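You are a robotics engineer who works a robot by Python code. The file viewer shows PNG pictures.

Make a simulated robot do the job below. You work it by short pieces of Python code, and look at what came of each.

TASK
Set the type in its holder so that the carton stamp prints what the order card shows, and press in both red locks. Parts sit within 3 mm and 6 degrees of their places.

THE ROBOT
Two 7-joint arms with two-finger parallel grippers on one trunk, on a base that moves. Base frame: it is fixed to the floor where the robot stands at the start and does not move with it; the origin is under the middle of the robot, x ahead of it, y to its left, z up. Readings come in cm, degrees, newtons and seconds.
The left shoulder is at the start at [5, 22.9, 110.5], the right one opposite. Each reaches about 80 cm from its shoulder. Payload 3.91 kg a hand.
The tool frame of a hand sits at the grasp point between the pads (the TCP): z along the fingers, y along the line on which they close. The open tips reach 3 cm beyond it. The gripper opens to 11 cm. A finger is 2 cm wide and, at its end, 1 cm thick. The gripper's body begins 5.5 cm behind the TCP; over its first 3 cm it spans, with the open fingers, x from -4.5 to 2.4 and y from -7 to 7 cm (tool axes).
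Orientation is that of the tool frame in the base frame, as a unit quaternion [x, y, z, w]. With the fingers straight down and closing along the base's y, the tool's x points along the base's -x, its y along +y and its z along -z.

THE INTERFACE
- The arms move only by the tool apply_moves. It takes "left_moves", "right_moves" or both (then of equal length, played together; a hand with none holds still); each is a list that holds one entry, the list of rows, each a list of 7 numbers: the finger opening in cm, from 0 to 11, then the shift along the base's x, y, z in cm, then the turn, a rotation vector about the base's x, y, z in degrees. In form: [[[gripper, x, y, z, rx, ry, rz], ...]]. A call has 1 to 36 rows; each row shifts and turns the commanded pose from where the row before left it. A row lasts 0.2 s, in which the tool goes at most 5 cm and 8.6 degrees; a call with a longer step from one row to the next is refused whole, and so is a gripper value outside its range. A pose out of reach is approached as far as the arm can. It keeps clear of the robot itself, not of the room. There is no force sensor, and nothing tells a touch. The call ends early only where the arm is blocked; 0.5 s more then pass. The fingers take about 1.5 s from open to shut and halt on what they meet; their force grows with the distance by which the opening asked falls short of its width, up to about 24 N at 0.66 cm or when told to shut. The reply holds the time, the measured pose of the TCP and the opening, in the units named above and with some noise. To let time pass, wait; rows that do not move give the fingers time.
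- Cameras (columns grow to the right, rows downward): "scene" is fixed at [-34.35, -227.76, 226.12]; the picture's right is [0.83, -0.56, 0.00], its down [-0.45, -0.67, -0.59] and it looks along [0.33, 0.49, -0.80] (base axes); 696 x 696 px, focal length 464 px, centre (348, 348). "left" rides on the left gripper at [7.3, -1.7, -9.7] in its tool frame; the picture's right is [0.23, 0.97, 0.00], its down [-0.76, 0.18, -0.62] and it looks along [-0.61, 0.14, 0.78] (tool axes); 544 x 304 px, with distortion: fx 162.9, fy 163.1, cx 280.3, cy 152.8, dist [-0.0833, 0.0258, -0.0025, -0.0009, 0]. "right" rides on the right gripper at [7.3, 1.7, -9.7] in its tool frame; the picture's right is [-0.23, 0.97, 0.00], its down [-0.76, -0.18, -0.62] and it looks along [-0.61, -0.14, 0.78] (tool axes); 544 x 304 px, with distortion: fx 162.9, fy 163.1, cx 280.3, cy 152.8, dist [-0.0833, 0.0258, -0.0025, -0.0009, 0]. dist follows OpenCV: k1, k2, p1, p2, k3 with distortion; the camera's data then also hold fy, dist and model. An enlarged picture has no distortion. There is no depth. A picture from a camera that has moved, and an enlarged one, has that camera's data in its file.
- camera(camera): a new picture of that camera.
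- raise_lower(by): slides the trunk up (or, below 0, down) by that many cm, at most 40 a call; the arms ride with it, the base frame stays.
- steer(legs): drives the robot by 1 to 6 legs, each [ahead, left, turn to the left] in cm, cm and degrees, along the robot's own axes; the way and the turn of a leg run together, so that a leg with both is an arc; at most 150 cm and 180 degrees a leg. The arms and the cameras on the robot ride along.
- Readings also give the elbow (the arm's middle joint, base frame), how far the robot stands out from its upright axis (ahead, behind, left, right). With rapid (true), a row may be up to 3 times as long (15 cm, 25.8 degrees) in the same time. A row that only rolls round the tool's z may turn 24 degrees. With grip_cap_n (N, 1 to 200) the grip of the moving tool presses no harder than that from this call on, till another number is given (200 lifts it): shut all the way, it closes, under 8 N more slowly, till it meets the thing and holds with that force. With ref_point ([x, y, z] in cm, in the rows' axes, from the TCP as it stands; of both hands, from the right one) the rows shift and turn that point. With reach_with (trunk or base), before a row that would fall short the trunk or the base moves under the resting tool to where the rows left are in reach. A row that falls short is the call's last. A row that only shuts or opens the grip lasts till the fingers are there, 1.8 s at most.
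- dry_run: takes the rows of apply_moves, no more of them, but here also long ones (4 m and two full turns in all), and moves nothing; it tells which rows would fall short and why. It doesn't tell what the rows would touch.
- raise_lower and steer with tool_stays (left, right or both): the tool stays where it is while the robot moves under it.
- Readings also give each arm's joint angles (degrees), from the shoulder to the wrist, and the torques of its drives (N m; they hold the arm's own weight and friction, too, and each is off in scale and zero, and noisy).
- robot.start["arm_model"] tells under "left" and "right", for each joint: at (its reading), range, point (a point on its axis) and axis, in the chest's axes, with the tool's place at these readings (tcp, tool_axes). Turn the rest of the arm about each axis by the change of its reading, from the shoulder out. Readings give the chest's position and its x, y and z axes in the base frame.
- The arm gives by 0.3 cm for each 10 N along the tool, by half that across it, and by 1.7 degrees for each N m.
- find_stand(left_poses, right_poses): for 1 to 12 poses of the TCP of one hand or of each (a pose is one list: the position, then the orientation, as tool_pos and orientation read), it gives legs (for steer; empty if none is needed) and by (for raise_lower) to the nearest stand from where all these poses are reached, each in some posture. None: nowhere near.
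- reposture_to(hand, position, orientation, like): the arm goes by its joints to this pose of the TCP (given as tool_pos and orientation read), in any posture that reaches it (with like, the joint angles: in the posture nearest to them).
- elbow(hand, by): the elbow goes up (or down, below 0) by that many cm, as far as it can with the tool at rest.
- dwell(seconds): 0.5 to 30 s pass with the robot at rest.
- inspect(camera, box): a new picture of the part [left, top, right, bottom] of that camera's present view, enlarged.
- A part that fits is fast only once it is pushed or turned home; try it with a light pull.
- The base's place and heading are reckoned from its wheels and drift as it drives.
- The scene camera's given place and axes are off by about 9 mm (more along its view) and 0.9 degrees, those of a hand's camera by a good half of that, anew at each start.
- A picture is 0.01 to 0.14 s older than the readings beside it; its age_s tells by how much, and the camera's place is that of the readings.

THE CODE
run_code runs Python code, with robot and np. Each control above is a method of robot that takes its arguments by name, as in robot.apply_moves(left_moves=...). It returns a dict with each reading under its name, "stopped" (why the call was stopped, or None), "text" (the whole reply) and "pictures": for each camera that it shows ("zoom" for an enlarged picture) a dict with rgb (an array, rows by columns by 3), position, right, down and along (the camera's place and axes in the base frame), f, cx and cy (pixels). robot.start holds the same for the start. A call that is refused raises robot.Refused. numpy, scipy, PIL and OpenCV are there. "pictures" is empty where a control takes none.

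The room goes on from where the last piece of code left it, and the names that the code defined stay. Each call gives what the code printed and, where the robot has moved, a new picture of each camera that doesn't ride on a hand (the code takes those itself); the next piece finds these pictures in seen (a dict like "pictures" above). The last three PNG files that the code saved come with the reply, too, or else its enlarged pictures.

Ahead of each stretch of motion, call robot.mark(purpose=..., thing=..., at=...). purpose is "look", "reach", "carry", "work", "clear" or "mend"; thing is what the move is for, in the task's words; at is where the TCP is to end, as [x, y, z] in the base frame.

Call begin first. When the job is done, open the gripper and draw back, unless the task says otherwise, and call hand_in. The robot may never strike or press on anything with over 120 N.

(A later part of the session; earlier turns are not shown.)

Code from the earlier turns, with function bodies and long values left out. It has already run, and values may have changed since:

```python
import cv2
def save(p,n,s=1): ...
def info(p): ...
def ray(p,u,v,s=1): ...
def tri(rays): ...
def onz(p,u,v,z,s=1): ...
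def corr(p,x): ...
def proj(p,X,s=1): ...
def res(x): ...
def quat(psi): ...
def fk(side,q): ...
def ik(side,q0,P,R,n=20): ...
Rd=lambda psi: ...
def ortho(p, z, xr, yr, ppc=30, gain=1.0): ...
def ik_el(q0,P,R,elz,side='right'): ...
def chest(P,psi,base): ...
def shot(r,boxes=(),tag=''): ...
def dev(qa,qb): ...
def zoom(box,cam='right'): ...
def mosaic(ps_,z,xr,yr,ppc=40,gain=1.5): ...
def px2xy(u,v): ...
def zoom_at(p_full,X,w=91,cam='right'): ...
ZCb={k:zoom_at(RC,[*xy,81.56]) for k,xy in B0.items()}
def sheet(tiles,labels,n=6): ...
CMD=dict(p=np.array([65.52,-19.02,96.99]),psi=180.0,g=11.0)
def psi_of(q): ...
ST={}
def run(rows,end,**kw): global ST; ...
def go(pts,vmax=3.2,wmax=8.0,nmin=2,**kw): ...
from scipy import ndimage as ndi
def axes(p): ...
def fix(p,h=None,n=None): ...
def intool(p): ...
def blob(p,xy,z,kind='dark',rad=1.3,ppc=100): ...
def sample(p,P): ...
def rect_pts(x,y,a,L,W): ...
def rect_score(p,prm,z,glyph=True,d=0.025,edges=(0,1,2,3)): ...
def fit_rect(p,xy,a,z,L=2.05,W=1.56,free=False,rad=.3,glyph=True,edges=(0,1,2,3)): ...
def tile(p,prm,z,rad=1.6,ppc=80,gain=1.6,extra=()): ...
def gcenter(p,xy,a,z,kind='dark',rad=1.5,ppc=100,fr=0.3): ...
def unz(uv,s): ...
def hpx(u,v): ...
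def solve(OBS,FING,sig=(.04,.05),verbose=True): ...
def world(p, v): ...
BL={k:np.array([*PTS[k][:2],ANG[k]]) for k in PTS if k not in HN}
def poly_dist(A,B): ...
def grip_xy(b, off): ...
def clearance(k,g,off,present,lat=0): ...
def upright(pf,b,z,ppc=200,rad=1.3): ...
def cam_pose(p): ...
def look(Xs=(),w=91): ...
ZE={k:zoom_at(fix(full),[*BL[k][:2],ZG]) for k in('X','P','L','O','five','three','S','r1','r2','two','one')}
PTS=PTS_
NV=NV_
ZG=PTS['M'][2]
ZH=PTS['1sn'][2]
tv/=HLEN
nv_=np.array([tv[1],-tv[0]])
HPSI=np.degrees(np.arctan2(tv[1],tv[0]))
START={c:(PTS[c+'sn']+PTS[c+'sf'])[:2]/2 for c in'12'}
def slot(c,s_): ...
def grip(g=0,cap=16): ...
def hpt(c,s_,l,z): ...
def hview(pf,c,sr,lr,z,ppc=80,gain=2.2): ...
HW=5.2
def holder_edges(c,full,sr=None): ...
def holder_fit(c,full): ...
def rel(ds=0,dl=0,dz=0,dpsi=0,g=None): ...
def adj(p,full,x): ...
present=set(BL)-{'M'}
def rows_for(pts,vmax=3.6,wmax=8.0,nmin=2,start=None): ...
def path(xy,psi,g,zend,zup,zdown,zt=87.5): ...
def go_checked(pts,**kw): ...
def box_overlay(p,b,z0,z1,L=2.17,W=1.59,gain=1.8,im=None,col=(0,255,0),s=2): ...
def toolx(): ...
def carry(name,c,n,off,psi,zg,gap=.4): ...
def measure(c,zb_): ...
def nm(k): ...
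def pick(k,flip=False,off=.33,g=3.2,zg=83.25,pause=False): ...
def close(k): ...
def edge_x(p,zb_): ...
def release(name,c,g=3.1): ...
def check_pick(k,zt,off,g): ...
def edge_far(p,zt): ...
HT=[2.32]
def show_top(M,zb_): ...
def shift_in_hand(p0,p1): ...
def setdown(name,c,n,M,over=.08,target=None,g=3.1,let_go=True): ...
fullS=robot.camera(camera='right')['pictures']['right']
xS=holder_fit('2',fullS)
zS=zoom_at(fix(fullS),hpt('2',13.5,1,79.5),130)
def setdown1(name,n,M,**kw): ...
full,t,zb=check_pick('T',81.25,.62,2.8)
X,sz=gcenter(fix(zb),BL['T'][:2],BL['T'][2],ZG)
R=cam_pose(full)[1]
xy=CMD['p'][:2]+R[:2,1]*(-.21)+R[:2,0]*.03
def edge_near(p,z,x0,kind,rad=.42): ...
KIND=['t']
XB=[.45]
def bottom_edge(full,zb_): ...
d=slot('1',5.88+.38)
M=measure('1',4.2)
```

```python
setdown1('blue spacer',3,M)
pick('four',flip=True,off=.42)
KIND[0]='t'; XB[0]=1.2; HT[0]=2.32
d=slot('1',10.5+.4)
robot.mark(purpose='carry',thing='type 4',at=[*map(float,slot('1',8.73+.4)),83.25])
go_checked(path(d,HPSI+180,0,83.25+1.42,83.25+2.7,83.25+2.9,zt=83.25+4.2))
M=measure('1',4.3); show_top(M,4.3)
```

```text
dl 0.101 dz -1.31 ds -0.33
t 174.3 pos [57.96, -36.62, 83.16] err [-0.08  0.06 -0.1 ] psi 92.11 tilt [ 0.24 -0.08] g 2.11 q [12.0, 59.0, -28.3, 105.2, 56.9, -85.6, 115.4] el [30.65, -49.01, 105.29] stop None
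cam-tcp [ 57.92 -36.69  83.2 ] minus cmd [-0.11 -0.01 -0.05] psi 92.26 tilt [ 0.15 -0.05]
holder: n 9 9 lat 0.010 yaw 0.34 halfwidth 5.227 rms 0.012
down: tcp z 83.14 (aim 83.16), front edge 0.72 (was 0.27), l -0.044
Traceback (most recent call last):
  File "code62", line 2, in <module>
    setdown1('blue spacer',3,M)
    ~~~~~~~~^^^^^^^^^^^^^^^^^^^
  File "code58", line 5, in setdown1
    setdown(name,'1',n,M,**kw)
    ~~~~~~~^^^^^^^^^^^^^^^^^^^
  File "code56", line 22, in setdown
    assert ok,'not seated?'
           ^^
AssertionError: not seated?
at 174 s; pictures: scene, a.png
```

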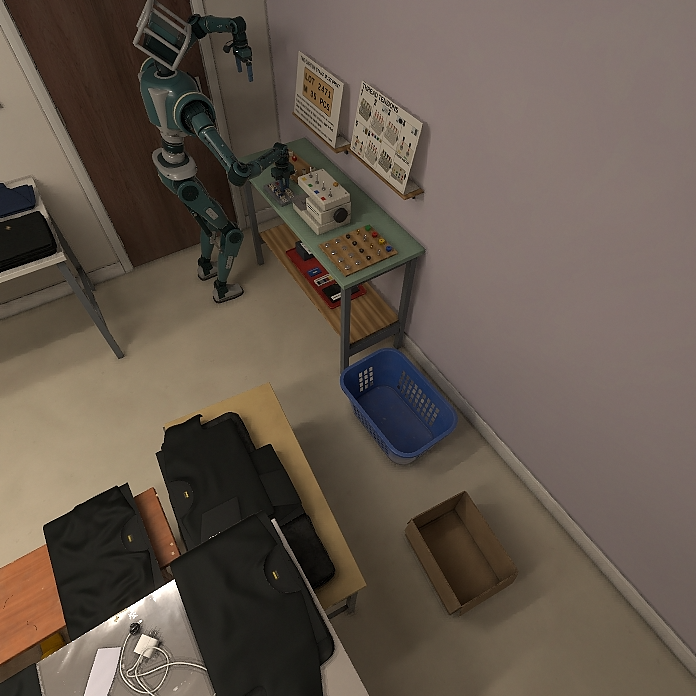

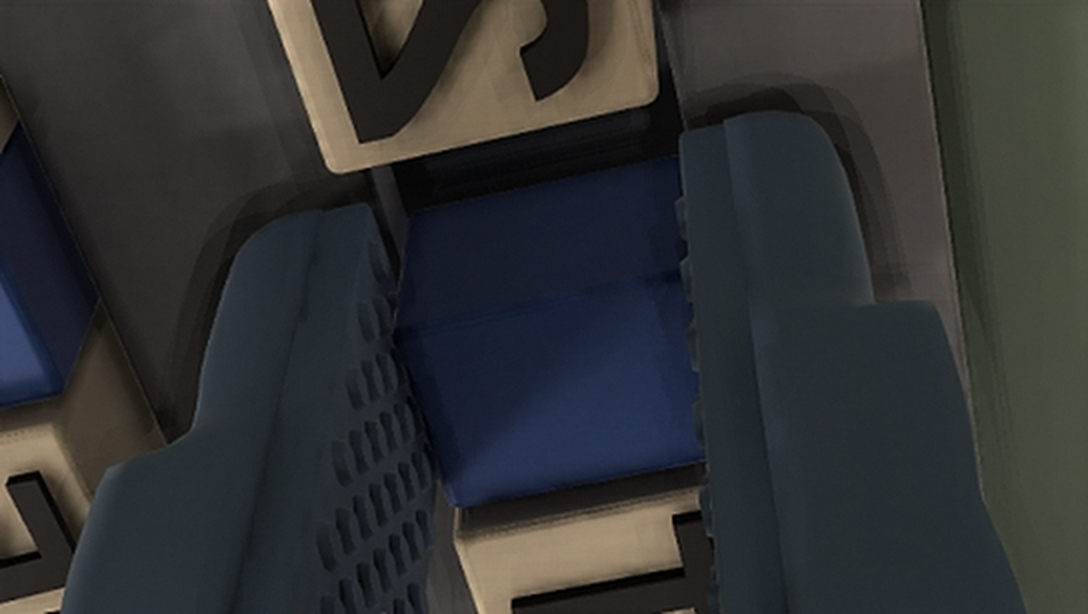

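```python
release('blue spacer','1')
pick('four',flip=True,off=.42)
KIND[0]='t'; XB[0]=1.2; HT[0]=2.32
d=slot('1',10.5+.4)
robot.mark(purpose='carry',thing='type 4',at=[*map(float,slot('1',8.73+.4)),83.25])
go_checked(path(d,HPSI+180,0,83.25+1.42,83.25+2.7,83.25+2.9,zt=83.25+4.2))
M=measure('1',4.3); show_top(M,4.3)
```

```text
t 174.9 pos [57.96, -36.62, 83.17] err [-0.08  0.06 -0.09] psi 92.11 tilt [ 0.17 -0.16] g 3.12 q [12.0, 59.0, -28.3, 105.3, 56.9, -85.7, 115.4] el [30.65, -49.01, 105.29] stop None
cam-tcp [ 57.92 -36.69  83.22] minus cmd [-0.11 -0.02 -0.04] psi 92.27 tilt [ 0.14 -0.07]
holder: n 10 9 lat 0.019 yaw 0.46 halfwidth 5.228 rms 0.010
four psi 165.1 clear [(2.74, 'eight'), (2.81, 'eight')]
t 179.0 pos [74.82, -27.89, 83.12] err [-0.1   0.04 -0.13] psi 165.18 tilt [ 0.1  -0.13] g 3.12 q [47.9, 31.6, -49.4, 66.3, 52.2, -88.1, 37.3] el [46.62, -37.91, 104.29] stop None
cam-tcp [ 74.78 -27.84  83.02] minus cmd [-0.14  0.09 -0.23] psi 165.21 tilt [ 0.08 -0.14]
t 179.9 pos [74.87, -27.91, 83.17] err [-0.05  0.02 -0.08] psi 165.30 tilt [ 0.2  -0.26] g 2.13 q [48.0, 31.6, -49.4, 66.2, 52.2, -88.1, 37.2] el [46.65, -37.8, 104.48] stop None
t 184.4 pos [57.63, -31.66, 84.61] err [-0.14  0.05 -0.06] psi 271.78 tilt [-0.16 -0.  ] g 2.13 q [34.7, 64.5, -58.1, 110.6, 63.0, -79.5, -49.9] el [34.94, -49.84, 109.66] stop None
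cam-tcp [ 57.88 -31.82  84.57] minus cmd [ 0.11 -0.11 -0.1 ] psi 272.06 tilt [-0.06 -0.05]
holder: n 9 11 lat 0.187 yaw 0.08 halfwidth 5.208 rms 0.005
part: centre s 10.67  l -0.086  bottom z 80.25  yaw 0.02  front edge in tool 1.01 | tcp s 10.88 z 84.55
at 184 s; pictures: scene, b.png, c.png, a.png
```

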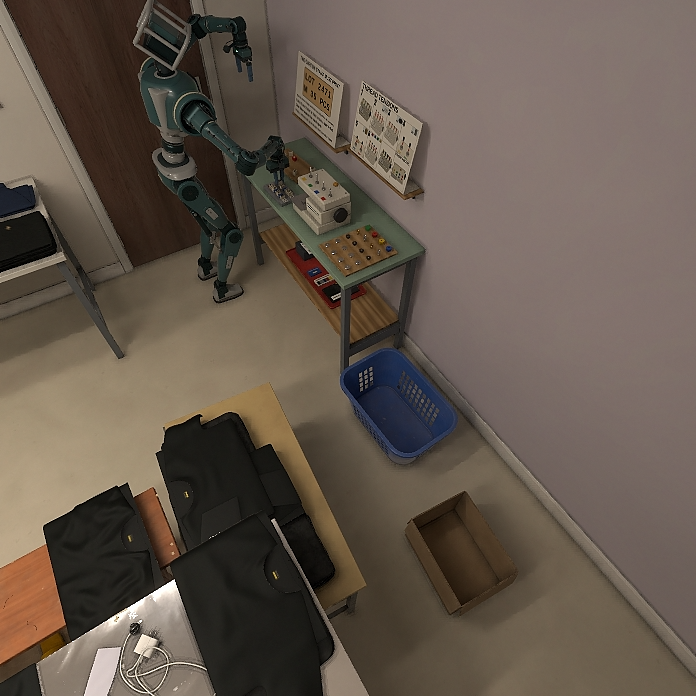

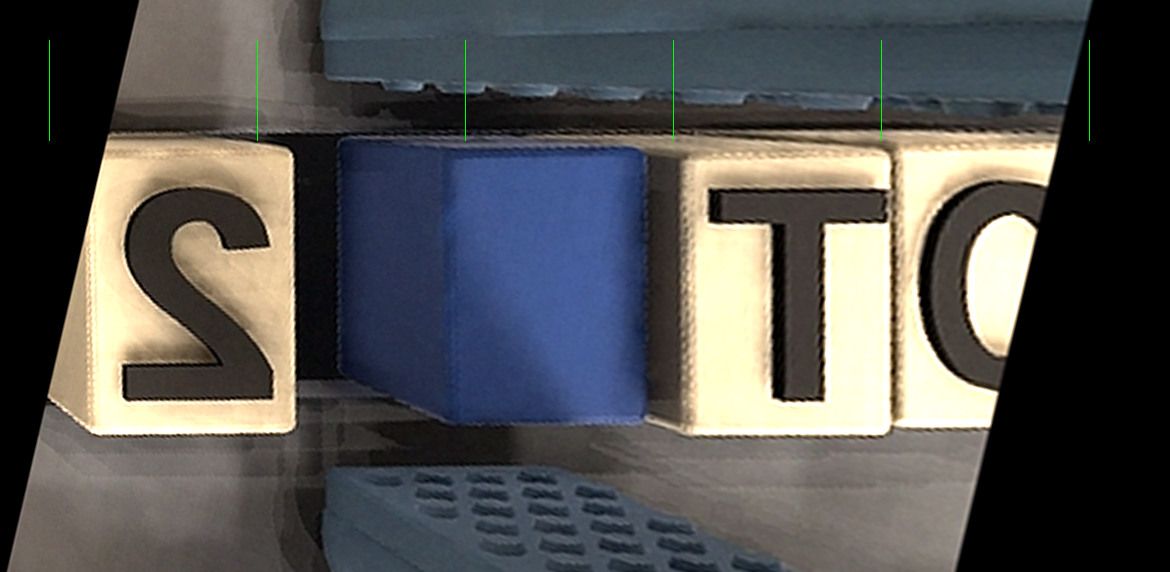

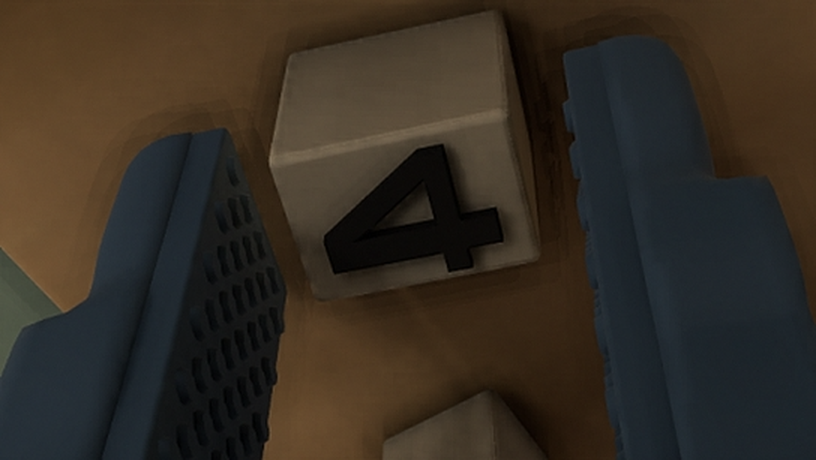

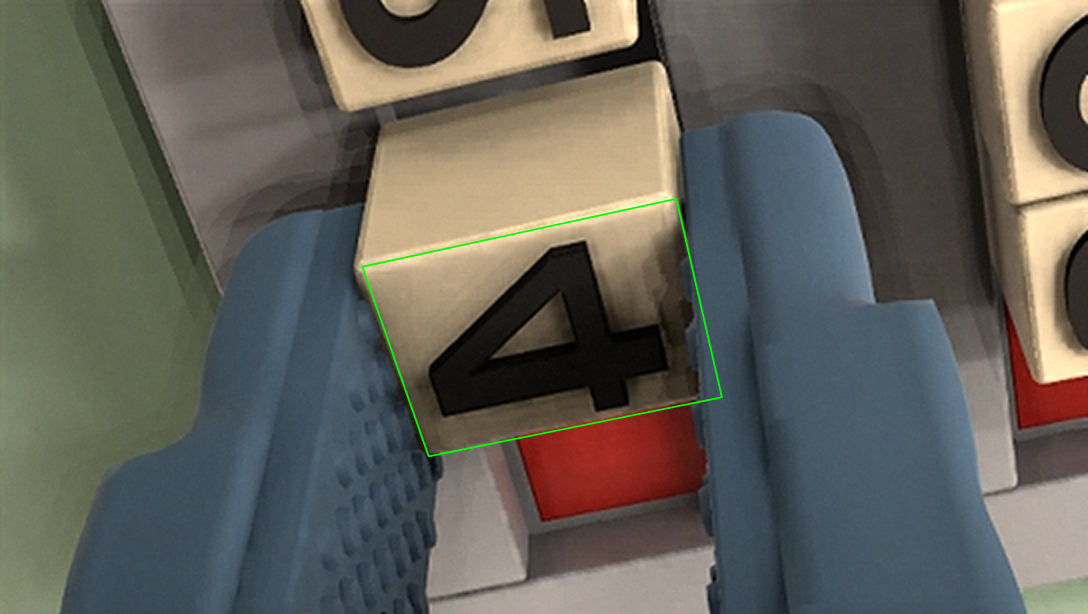

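```python
M['zbot']+=.09; M['sb']-=.07; M['xb']=1.08; XB[0]=1.1
setdown1('type 4',5,M,let_go=False)
```

```text
dl 0.111 dz -1.38 ds -1.95
t 187.0 pos [57.95, -33.61, 83.24] err [ 0.01  0.04 -0.05] psi 271.94 tilt [-0.    0.16] g 2.13 q [33.3, 65.5, -58.1, 107.5, 63.4, -76.3, -53.3] el [34.18, -50.26, 110.14] stop None
cam-tcp [ 57.92 -33.63  83.17] minus cmd [-0.02  0.02 -0.12] psi 272.10 tilt [0.07 0.08]
holder: n 9 11 lat 0.064 yaw 0.13 halfwidth 5.194 rms 0.006
down: tcp z 83.19 (aim 83.17), front edge 1.07 (was 1.08), l 0.028
at 187 s; pictures: scene, a.png
```

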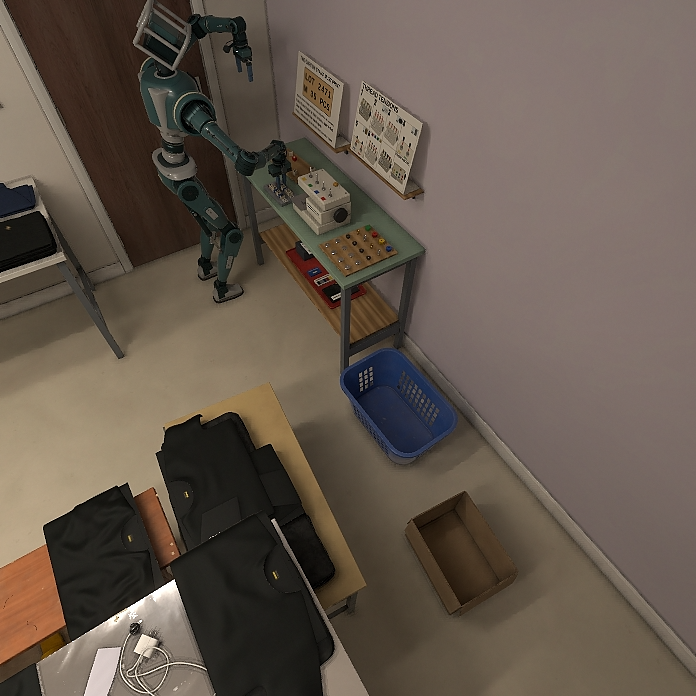

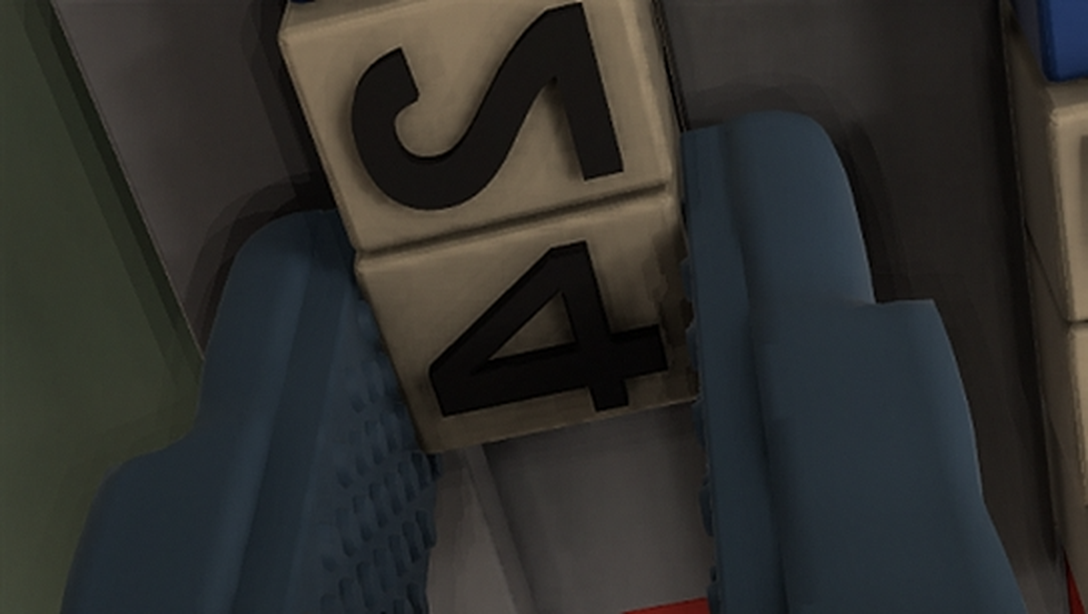

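```python
release('type 4','1')
CMD['p']=CMD['p']+[-.03,-.03,-.06]
pick('seven',off=.3,g=2.8,pause=True)
full,t,zb=check_pick('seven',81.25,.3,2.8)
X,sz=gcenter(fix(zb),BL['seven'][:2],BL['seven'][2],ZG); print('7 seen-map',(X[:2]-BL['seven'][:2]).round(2),sz,'in tool',(cam_pose(full)[1].T@(X-t)).round(2))
prm,sc=fit_rect(fix(zb),X[:2],150,81.25,2.15,1.57,rad=.06); print(prm.round(2))
```

```text
t 187.6 pos [58.03, -33.66, 83.14] err [ 0.09 -0.01 -0.15] psi 271.94 tilt [-0.08  0.08] g 3.13 q [33.2, 65.7, -58.0, 107.3, 63.6, -76.2, -53.6] el [34.09, -50.42, 110.08] stop None
cam-tcp [ 57.98 -33.83  83.26] minus cmd [ 0.04 -0.18 -0.03] psi 272.00 tilt [0.03 0.07]
holder: n 9 11 lat 0.098 yaw -0.02 halfwidth 5.226 rms 0.009
seven psi 240.0 clear [(0.36, 'K'), (2.36, 'r2')]
t 190.6 pos [77.02, -9.08, 85.18] err [-0.02  0.02 -0.12] psi 240.26 tilt [-0.2  -0.12] g 2.87 q [59.0, 9.4, -62.0, 54.4, 52.9, -88.5, -22.5] el [52.45, -26.25, 106.25] stop None
cam-tcp [76.98 -9.13 85.2 ] minus cmd [-0.06 -0.03 -0.1 ] psi 240.34 tilt [-0.22 -0.08]
7 seen-map [0.01 0.02] (np.float64(1.61), np.float64(1.12)) in tool [-0.38 -0.05  3.8 ]
[ 77.16  -8.74 153.54   2.15   1.57]
at 191 s; pictures: scene, b.png, a.png
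```

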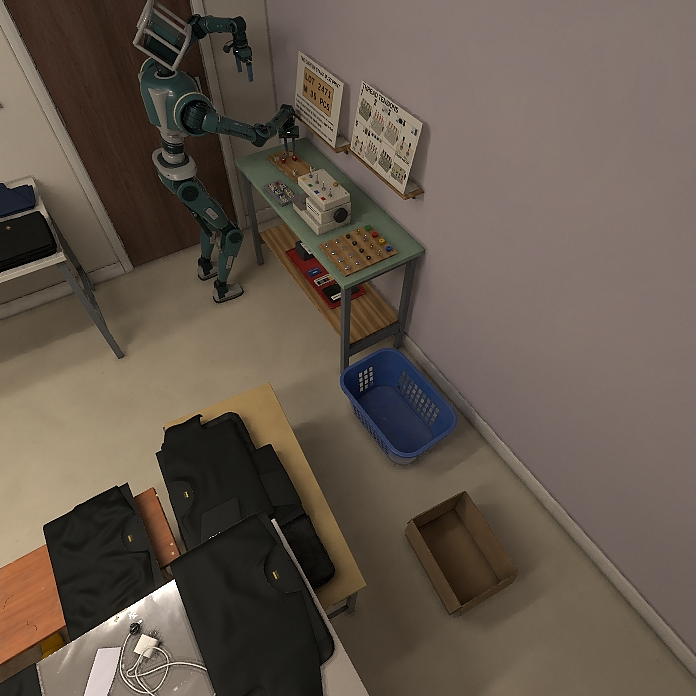

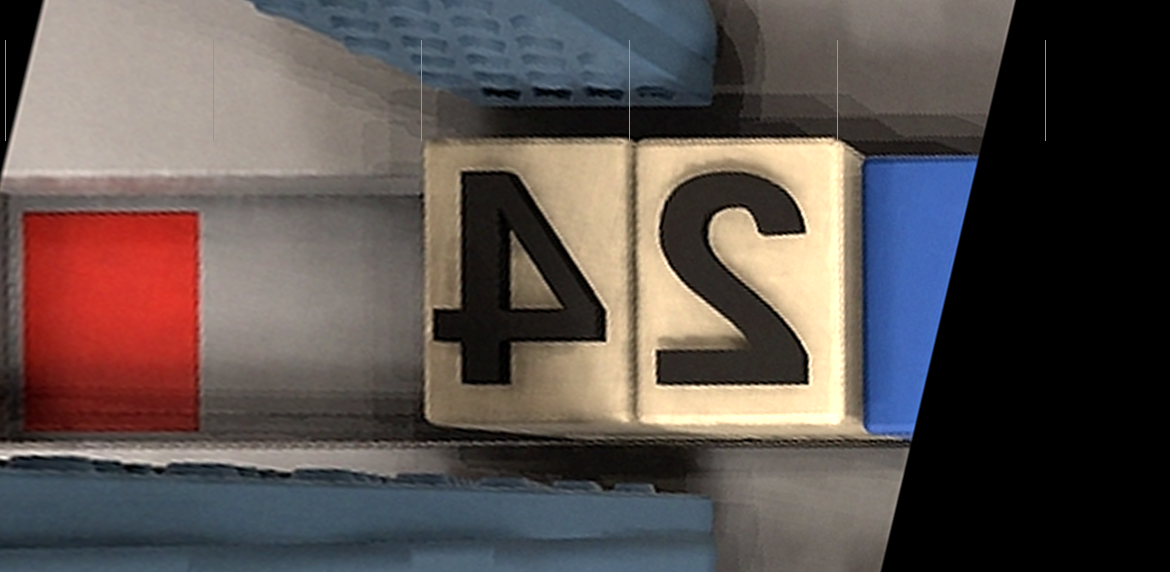

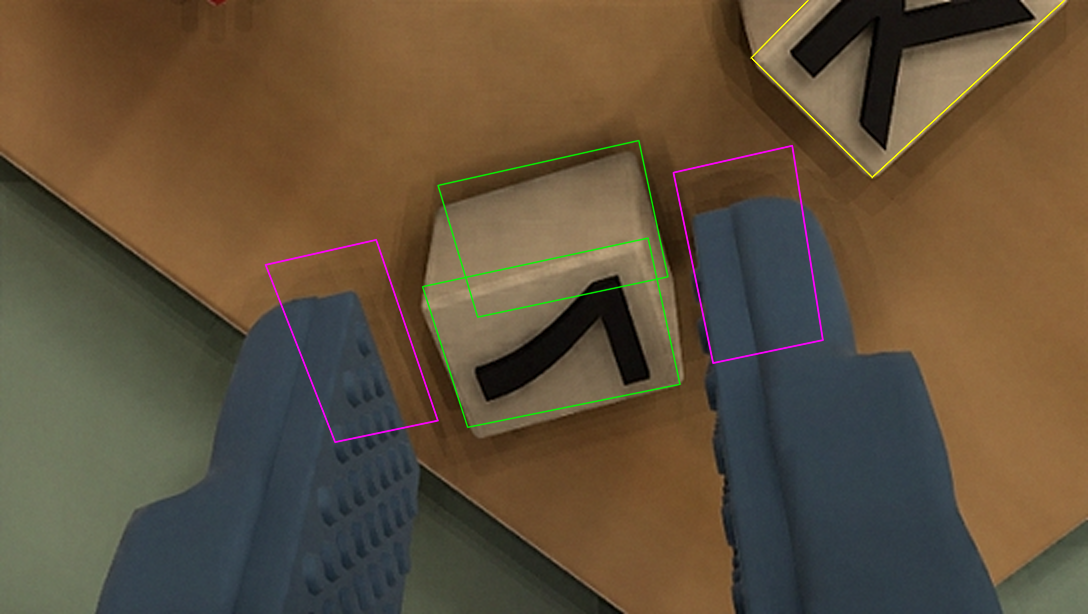

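```python
b=np.array([77.18,-8.78,153.5]); xy=CMD['p'][:2]+grip_xy(b,.33)-t[:2]; print(xy-CMD['p'][:2])
go([(*xy,84.8,243.3,2.8,1),(*xy,83.32,243.3,2.8,2)])
close('seven'); XB[0]=.4
carry('type 7','1',6,.36,HPSI,83.27)
M=measure('1',4.3)
```

```text
[0.05050783 0.05579298]
t 191.5 pos [77.09, -9.09, 83.4] err [-0.   -0.04  0.08] psi 243.34 tilt [0.23 0.28] g 2.87 q [57.9, 8.5, -62.6, 51.6, 52.5, -85.4, -26.7] el [52.44, -25.7, 105.51] stop None
cam-tcp [77.   -9.15 83.32] minus cmd [-0.1 -0.1  0. ] psi 243.48 tilt [0.17 0.29]
t 192.4 pos [77.09, -9.06, 83.41] err [-0.   -0.01  0.09] psi 243.34 tilt [ 0.06 -0.1 ] g 2.13 q [58.1, 8.2, -62.7, 51.1, 52.4, -85.6, -26.8] el [52.6, -25.45, 105.67] stop None
t 198.5 pos [57.73, -31.49, 84.69] err [-0.03  0.03  0.  ] psi 91.94 tilt [ 0.   -0.16] g 2.13 q [11.0, 48.5, -23.1, 110.8, 49.1, -97.4, 118.9] el [31.25, -45.57, 101.29] stop None
cam-tcp [ 57.68 -31.55  84.64] minus cmd [-0.08 -0.03 -0.05] psi 92.03 tilt [-0.11 -0.13]
holder: n 10 12 lat -0.046 yaw 0.12 halfwidth 5.211 rms 0.008
part: centre s 10.68  l -0.052  bottom z 80.31  yaw -0.05  front edge in tool 0.40 | tcp s 11.09 z 84.61
at 199 s; pictures: scene, c.png, a.png
```

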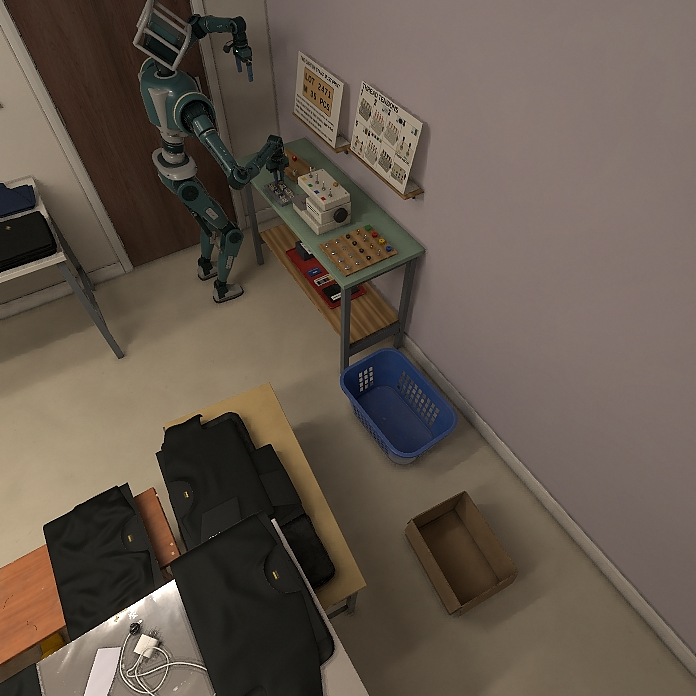

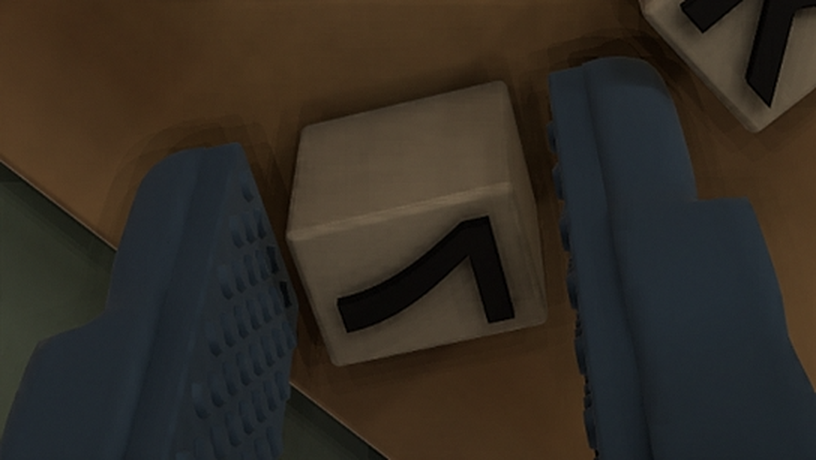

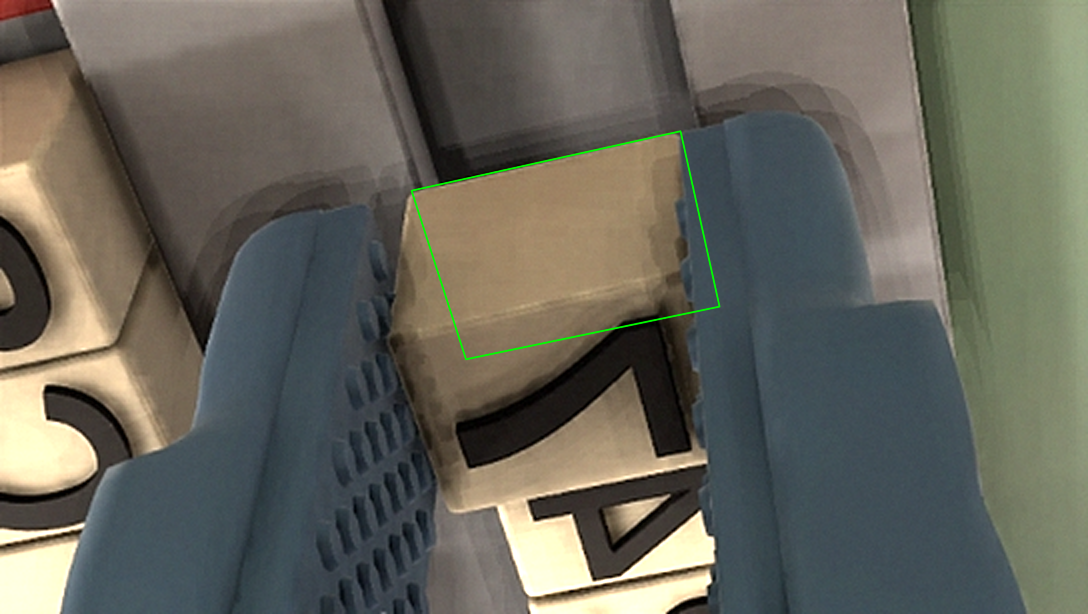

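```python
M['zbot']-=.04
setdown1('type 7',6,M)
pick('one',off=.33,zg=83.28)
carry('type 1','1',7,.36,HPSI,83.27)
M=measure('1',4.32)
```

```text
dl 0.057 dz -1.31 ds -0.43
t 200.1 pos [57.89, -31.71, 83.41] err [0.06 0.24 0.03] psi 91.94 tilt [ 0.08 -0.08] g 2.13 q [10.1, 48.3, -23.4, 109.2, 48.2, -95.2, 117.9] el [31.07, -45.76, 100.87] stop None
cam-tcp [ 57.82 -31.93  83.43] minus cmd [-0.01  0.02  0.05] psi 91.99 tilt [ 0.06 -0.03]
holder: n 0 12 lat 2.643 yaw -0.04 halfwidth 2.643 rms 0.005
down: tcp z 96.18 (aim 83.30), front edge 0.37 (was 0.40), l -1.132
Traceback (most recent call last):
  File "code67", line 3, in <module>
    setdown1('type 7',6,M)
    ~~~~~~~~^^^^^^^^^^^^^^
  File "code58", line 5, in setdown1
    setdown(name,'1',n,M,**kw)
    ~~~~~~~^^^^^^^^^^^^^^^^^^^
  File "code56", line 22, in setdown
    assert ok,'not seated?'
           ^^
AssertionError: not seated?
at 200 s; pictures: scene, a.png
```

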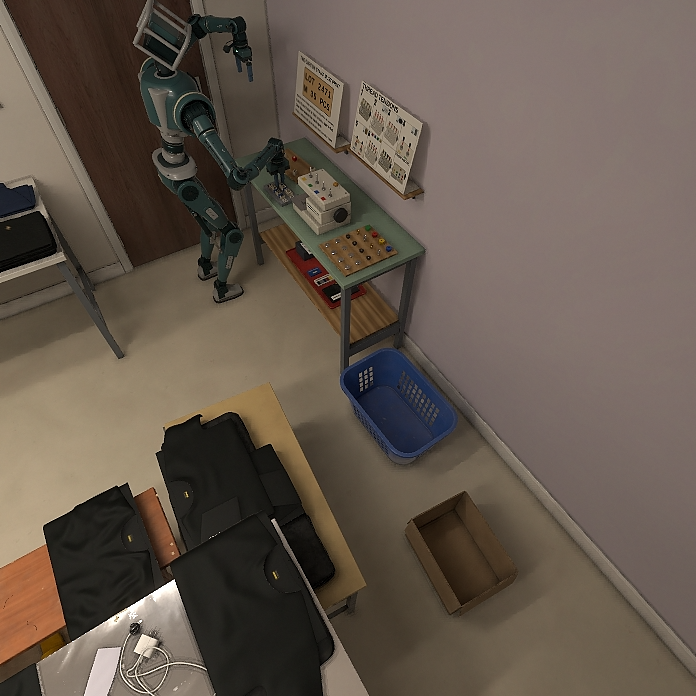

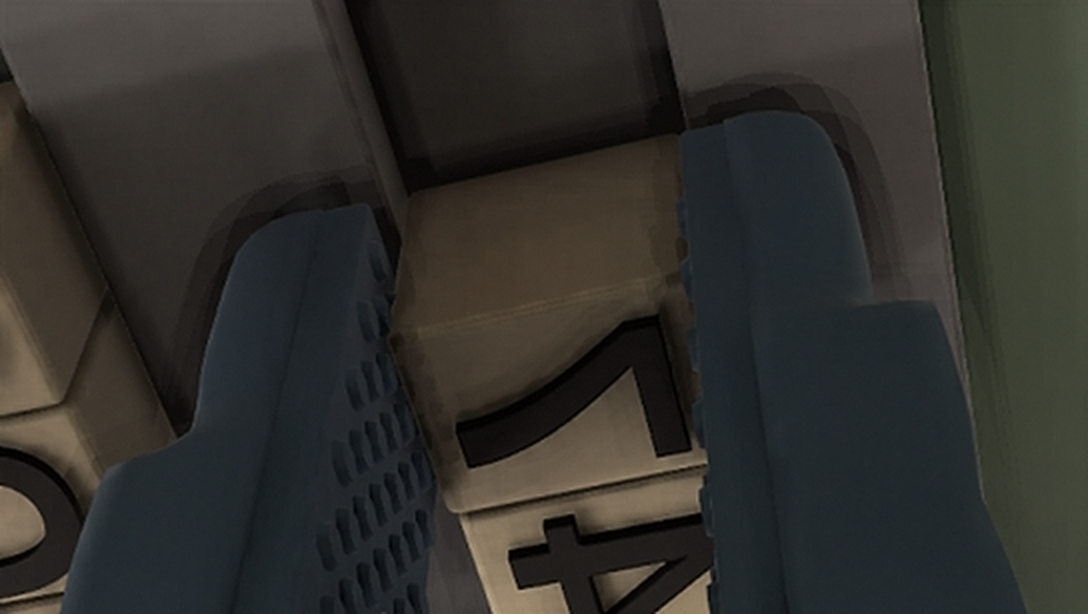

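```python
def holder_fit(c,full):
    E,lc,s0=holder_edges(c,full); t,R=cam_pose(full)
    A=np.c_[np.ones(len(E)),E[:,0]-s0,E[:,1]]; y=E[:,2]-lc; w=np.ones(len(E))
    zc=fix(full)['position'][2]; zt=np.mean([t[2],ST['right_tool_pos'][2]-.03,CMD['p'][2]-.02]); hw0=HW*(zc-ZH)/(zc+zt-t[2]-ZH)
    A=np.vstack([A,[0,0,1]]); y=np.r_[y,hw0]; w0=np.r_[np.ones(len(E)),.5]; w=w0.copy()
    for i in range(5):
        x=np.linalg.lstsq(A*w[:,None],y*w,rcond=None)[0]; e=y-A@x; w=w0/np.sqrt(1+(e/.02)**2)
    print('holder: n',(E[:,1]<0).sum(),(E[:,1]>0).sum(),'lat %.3f yaw %.2f halfwidth %.3f rms %.3f'%(x[0],-np.degrees(x[1]),x[2],e[:-1].std()))
    return x
release('type 7','1')
pick('one',off=.33,zg=83.28)
carry('type 1','1',7,.36,HPSI,83.27)
M=measure('1',4.32)
```

```text
t 200.7 pos [57.86, -31.72, 83.4] err [0.03 0.23 0.02] psi 91.94 tilt [ 0.08 -0.08] g 3.13 q [10.0, 48.3, -23.4, 109.2, 48.2, -95.2, 117.9] el [31.07, -45.76, 100.87] stop None
cam-tcp [ 57.8  -31.95  83.41] minus cmd [-0.03  0.    0.03] psi 91.98 tilt [ 0.04 -0.03]
holder: n 0 12 lat 0.078 yaw -0.00 halfwidth 5.212 rms 0.003
one psi 123.3 clear [(6.61, 'eight'), (9.28, 'eight')]
t 203.8 pos [69.76, -25.83, 83.39] err [0.04 0.1  0.11] psi 123.13 tilt [-0.16 -0.05] g 3.13 q [36.1, 32.5, -39.1, 82.8, 45.4, -95.8, 84.4] el [42.73, -38.17, 100.75] stop None
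cam-tcp [ 69.78 -25.92  83.28] minus cmd [0.06 0.01 0.  ] psi 123.13 tilt [-0.22 -0.17]
t 204.8 pos [69.76, -25.82, 83.4] err [0.04 0.11 0.12] psi 123.13 tilt [-0.16 -0.05] g 2.11 q [36.1, 32.5, -39.1, 82.8, 45.4, -95.8, 84.4] el [42.73, -38.17, 100.75] stop None
t 207.9 pos [57.78, -29.88, 84.71] err [0.07 0.04 0.02] psi 92.11 tilt [ 0.   -0.16] g 2.11 q [11.8, 46.2, -24.1, 111.8, 47.5, -99.1, 120.4] el [31.9, -44.64, 100.39] stop None
cam-tcp [ 57.78 -29.9   84.76] minus cmd [0.07 0.02 0.07] psi 92.15 tilt [-0.1  0. ]
holder: n 0 12 lat 0.096 yaw 0.13 halfwidth 5.221 rms 0.005
part: centre s 12.29  l -0.043  bottom z 80.38  yaw 0.06  front edge in tool 0.38 | tcp s 12.71 z 84.70
at 208 s; pictures: scene, b.png, c.png, a.png
```

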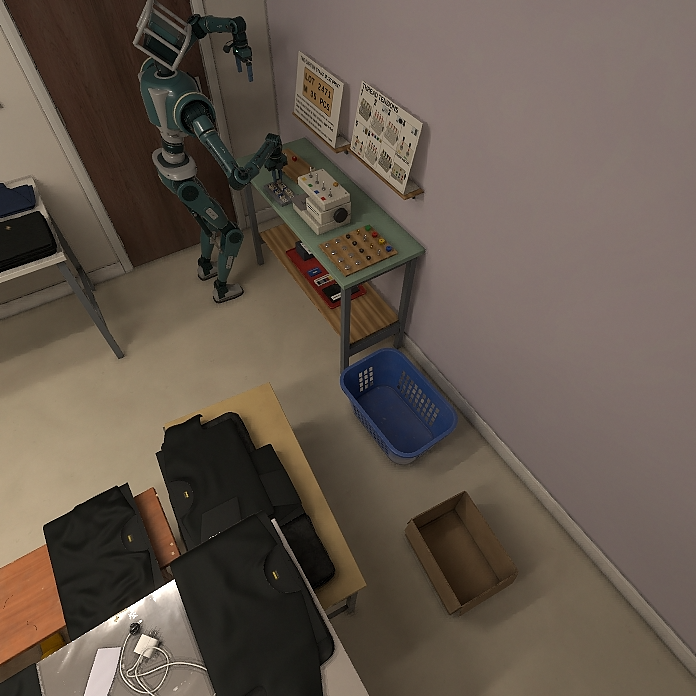

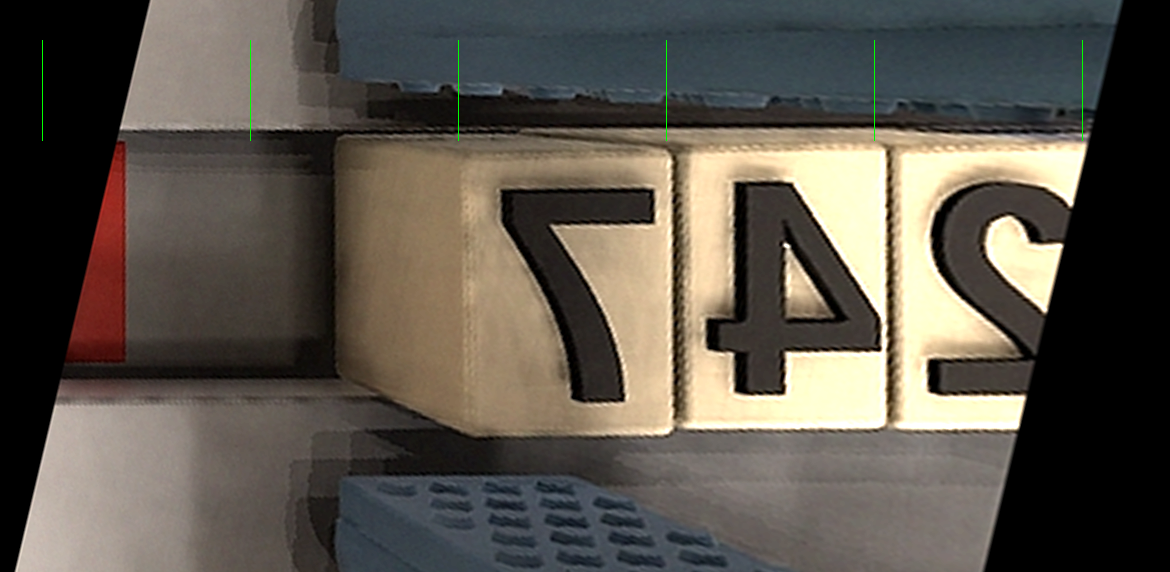

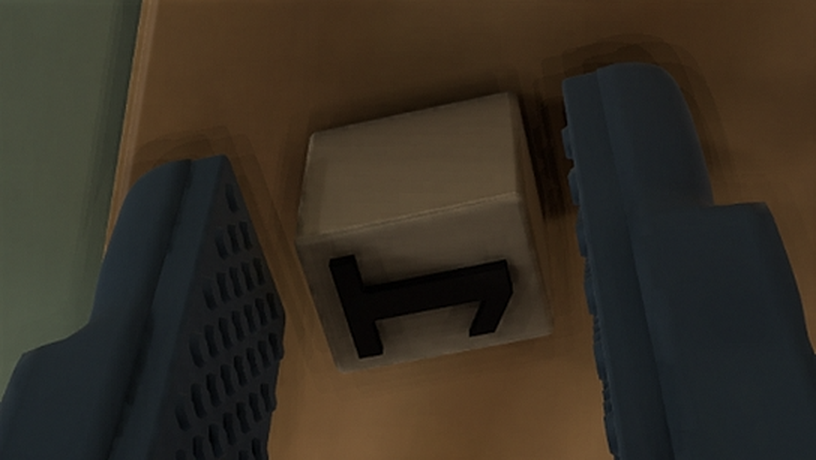

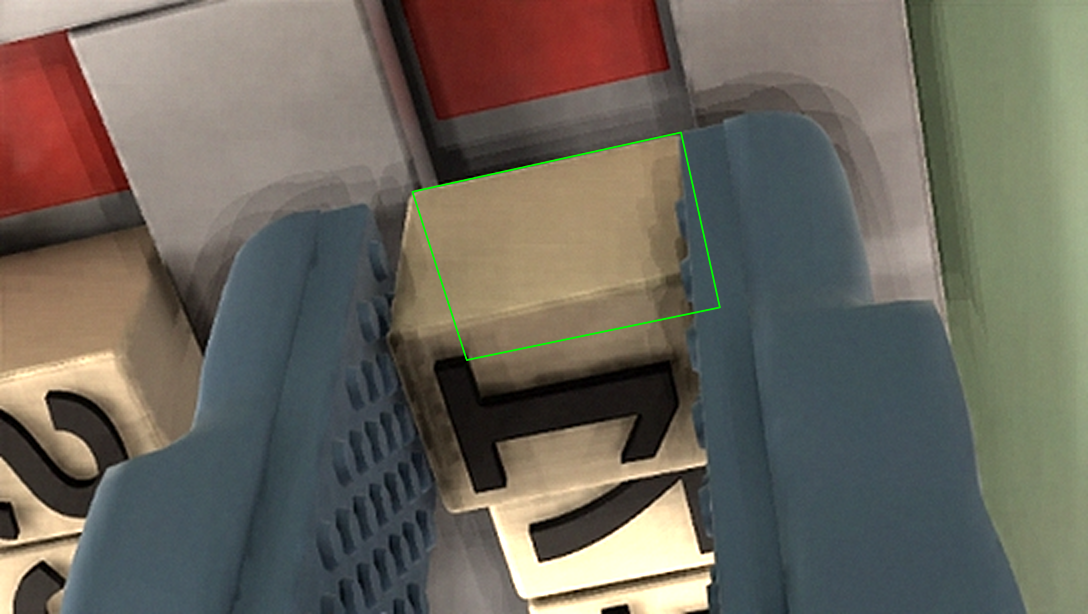

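```python
fullH=M['full']; xH=M['x']
zH=[zoom_at(fix(fullH),hpt('1',14,0,79.5),91),zoom_at(fix(fullH),hpt('2',13.8,0,79.5),91)]
qs=[adj(p,fullH,xH)[0] for p in zH]
ims=[]
for q,c in zip(qs,'12'):
    im=hview(q,c,(11.5,16.5),(-1.8,1.8),79.1,200,2.2); ims.append(im)
q=adj(zS,fullS,xS)[0]; ims.append(hview(q,'2',(11.5,16.5),(-1.8,1.8),79.1,200,3.0)); ims.append(hview(q,'1',(11.5,16.5),(-1.8,1.8),79.1,200,3.0))
for im in ims:
    for s_ in np.arange(12,16.1,.5): cv2.line(im,(int((16.5-s_)*200),0),(int((16.5-s_)*200),30 if s_%1 else 60),(0,255,0),1)
sheet([i[:720,:1000] for i in ims[:2]],['1','2'],1).save('a.png'); sheet([i[:720,:1000] for i in ims[2:]],['2 from start side','1 from start side'],1).save('b.png')
for q_ in (qs[0],q): print('cam s,l,z',(q_['position'][:2]-START['2'])@tv,(q_['position'][:2]-START['2'])@nv_,q_['position'][2])
ims=[upright(fix(p,None,NV[v]),BL[k],PTS['r1'][2],200,1.5) for p,v,k in((ZCb['r1'],'C','r1'),(ZCb['r2'],'C','r2'),(ZE['r1'],'E','r1'))]
sheet([i[:600,:600] for i in ims],['r1','r2','r1 low'],3).save('c.png')
```

```text
cam s,l,z 19.58187483841148 6.360948936084372 94.34120958673536
cam s,l,z 5.342675724239859 -1.8564132128934159 92.83349075658816
at 208 s; pictures: a.png, b.png, c.png
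```

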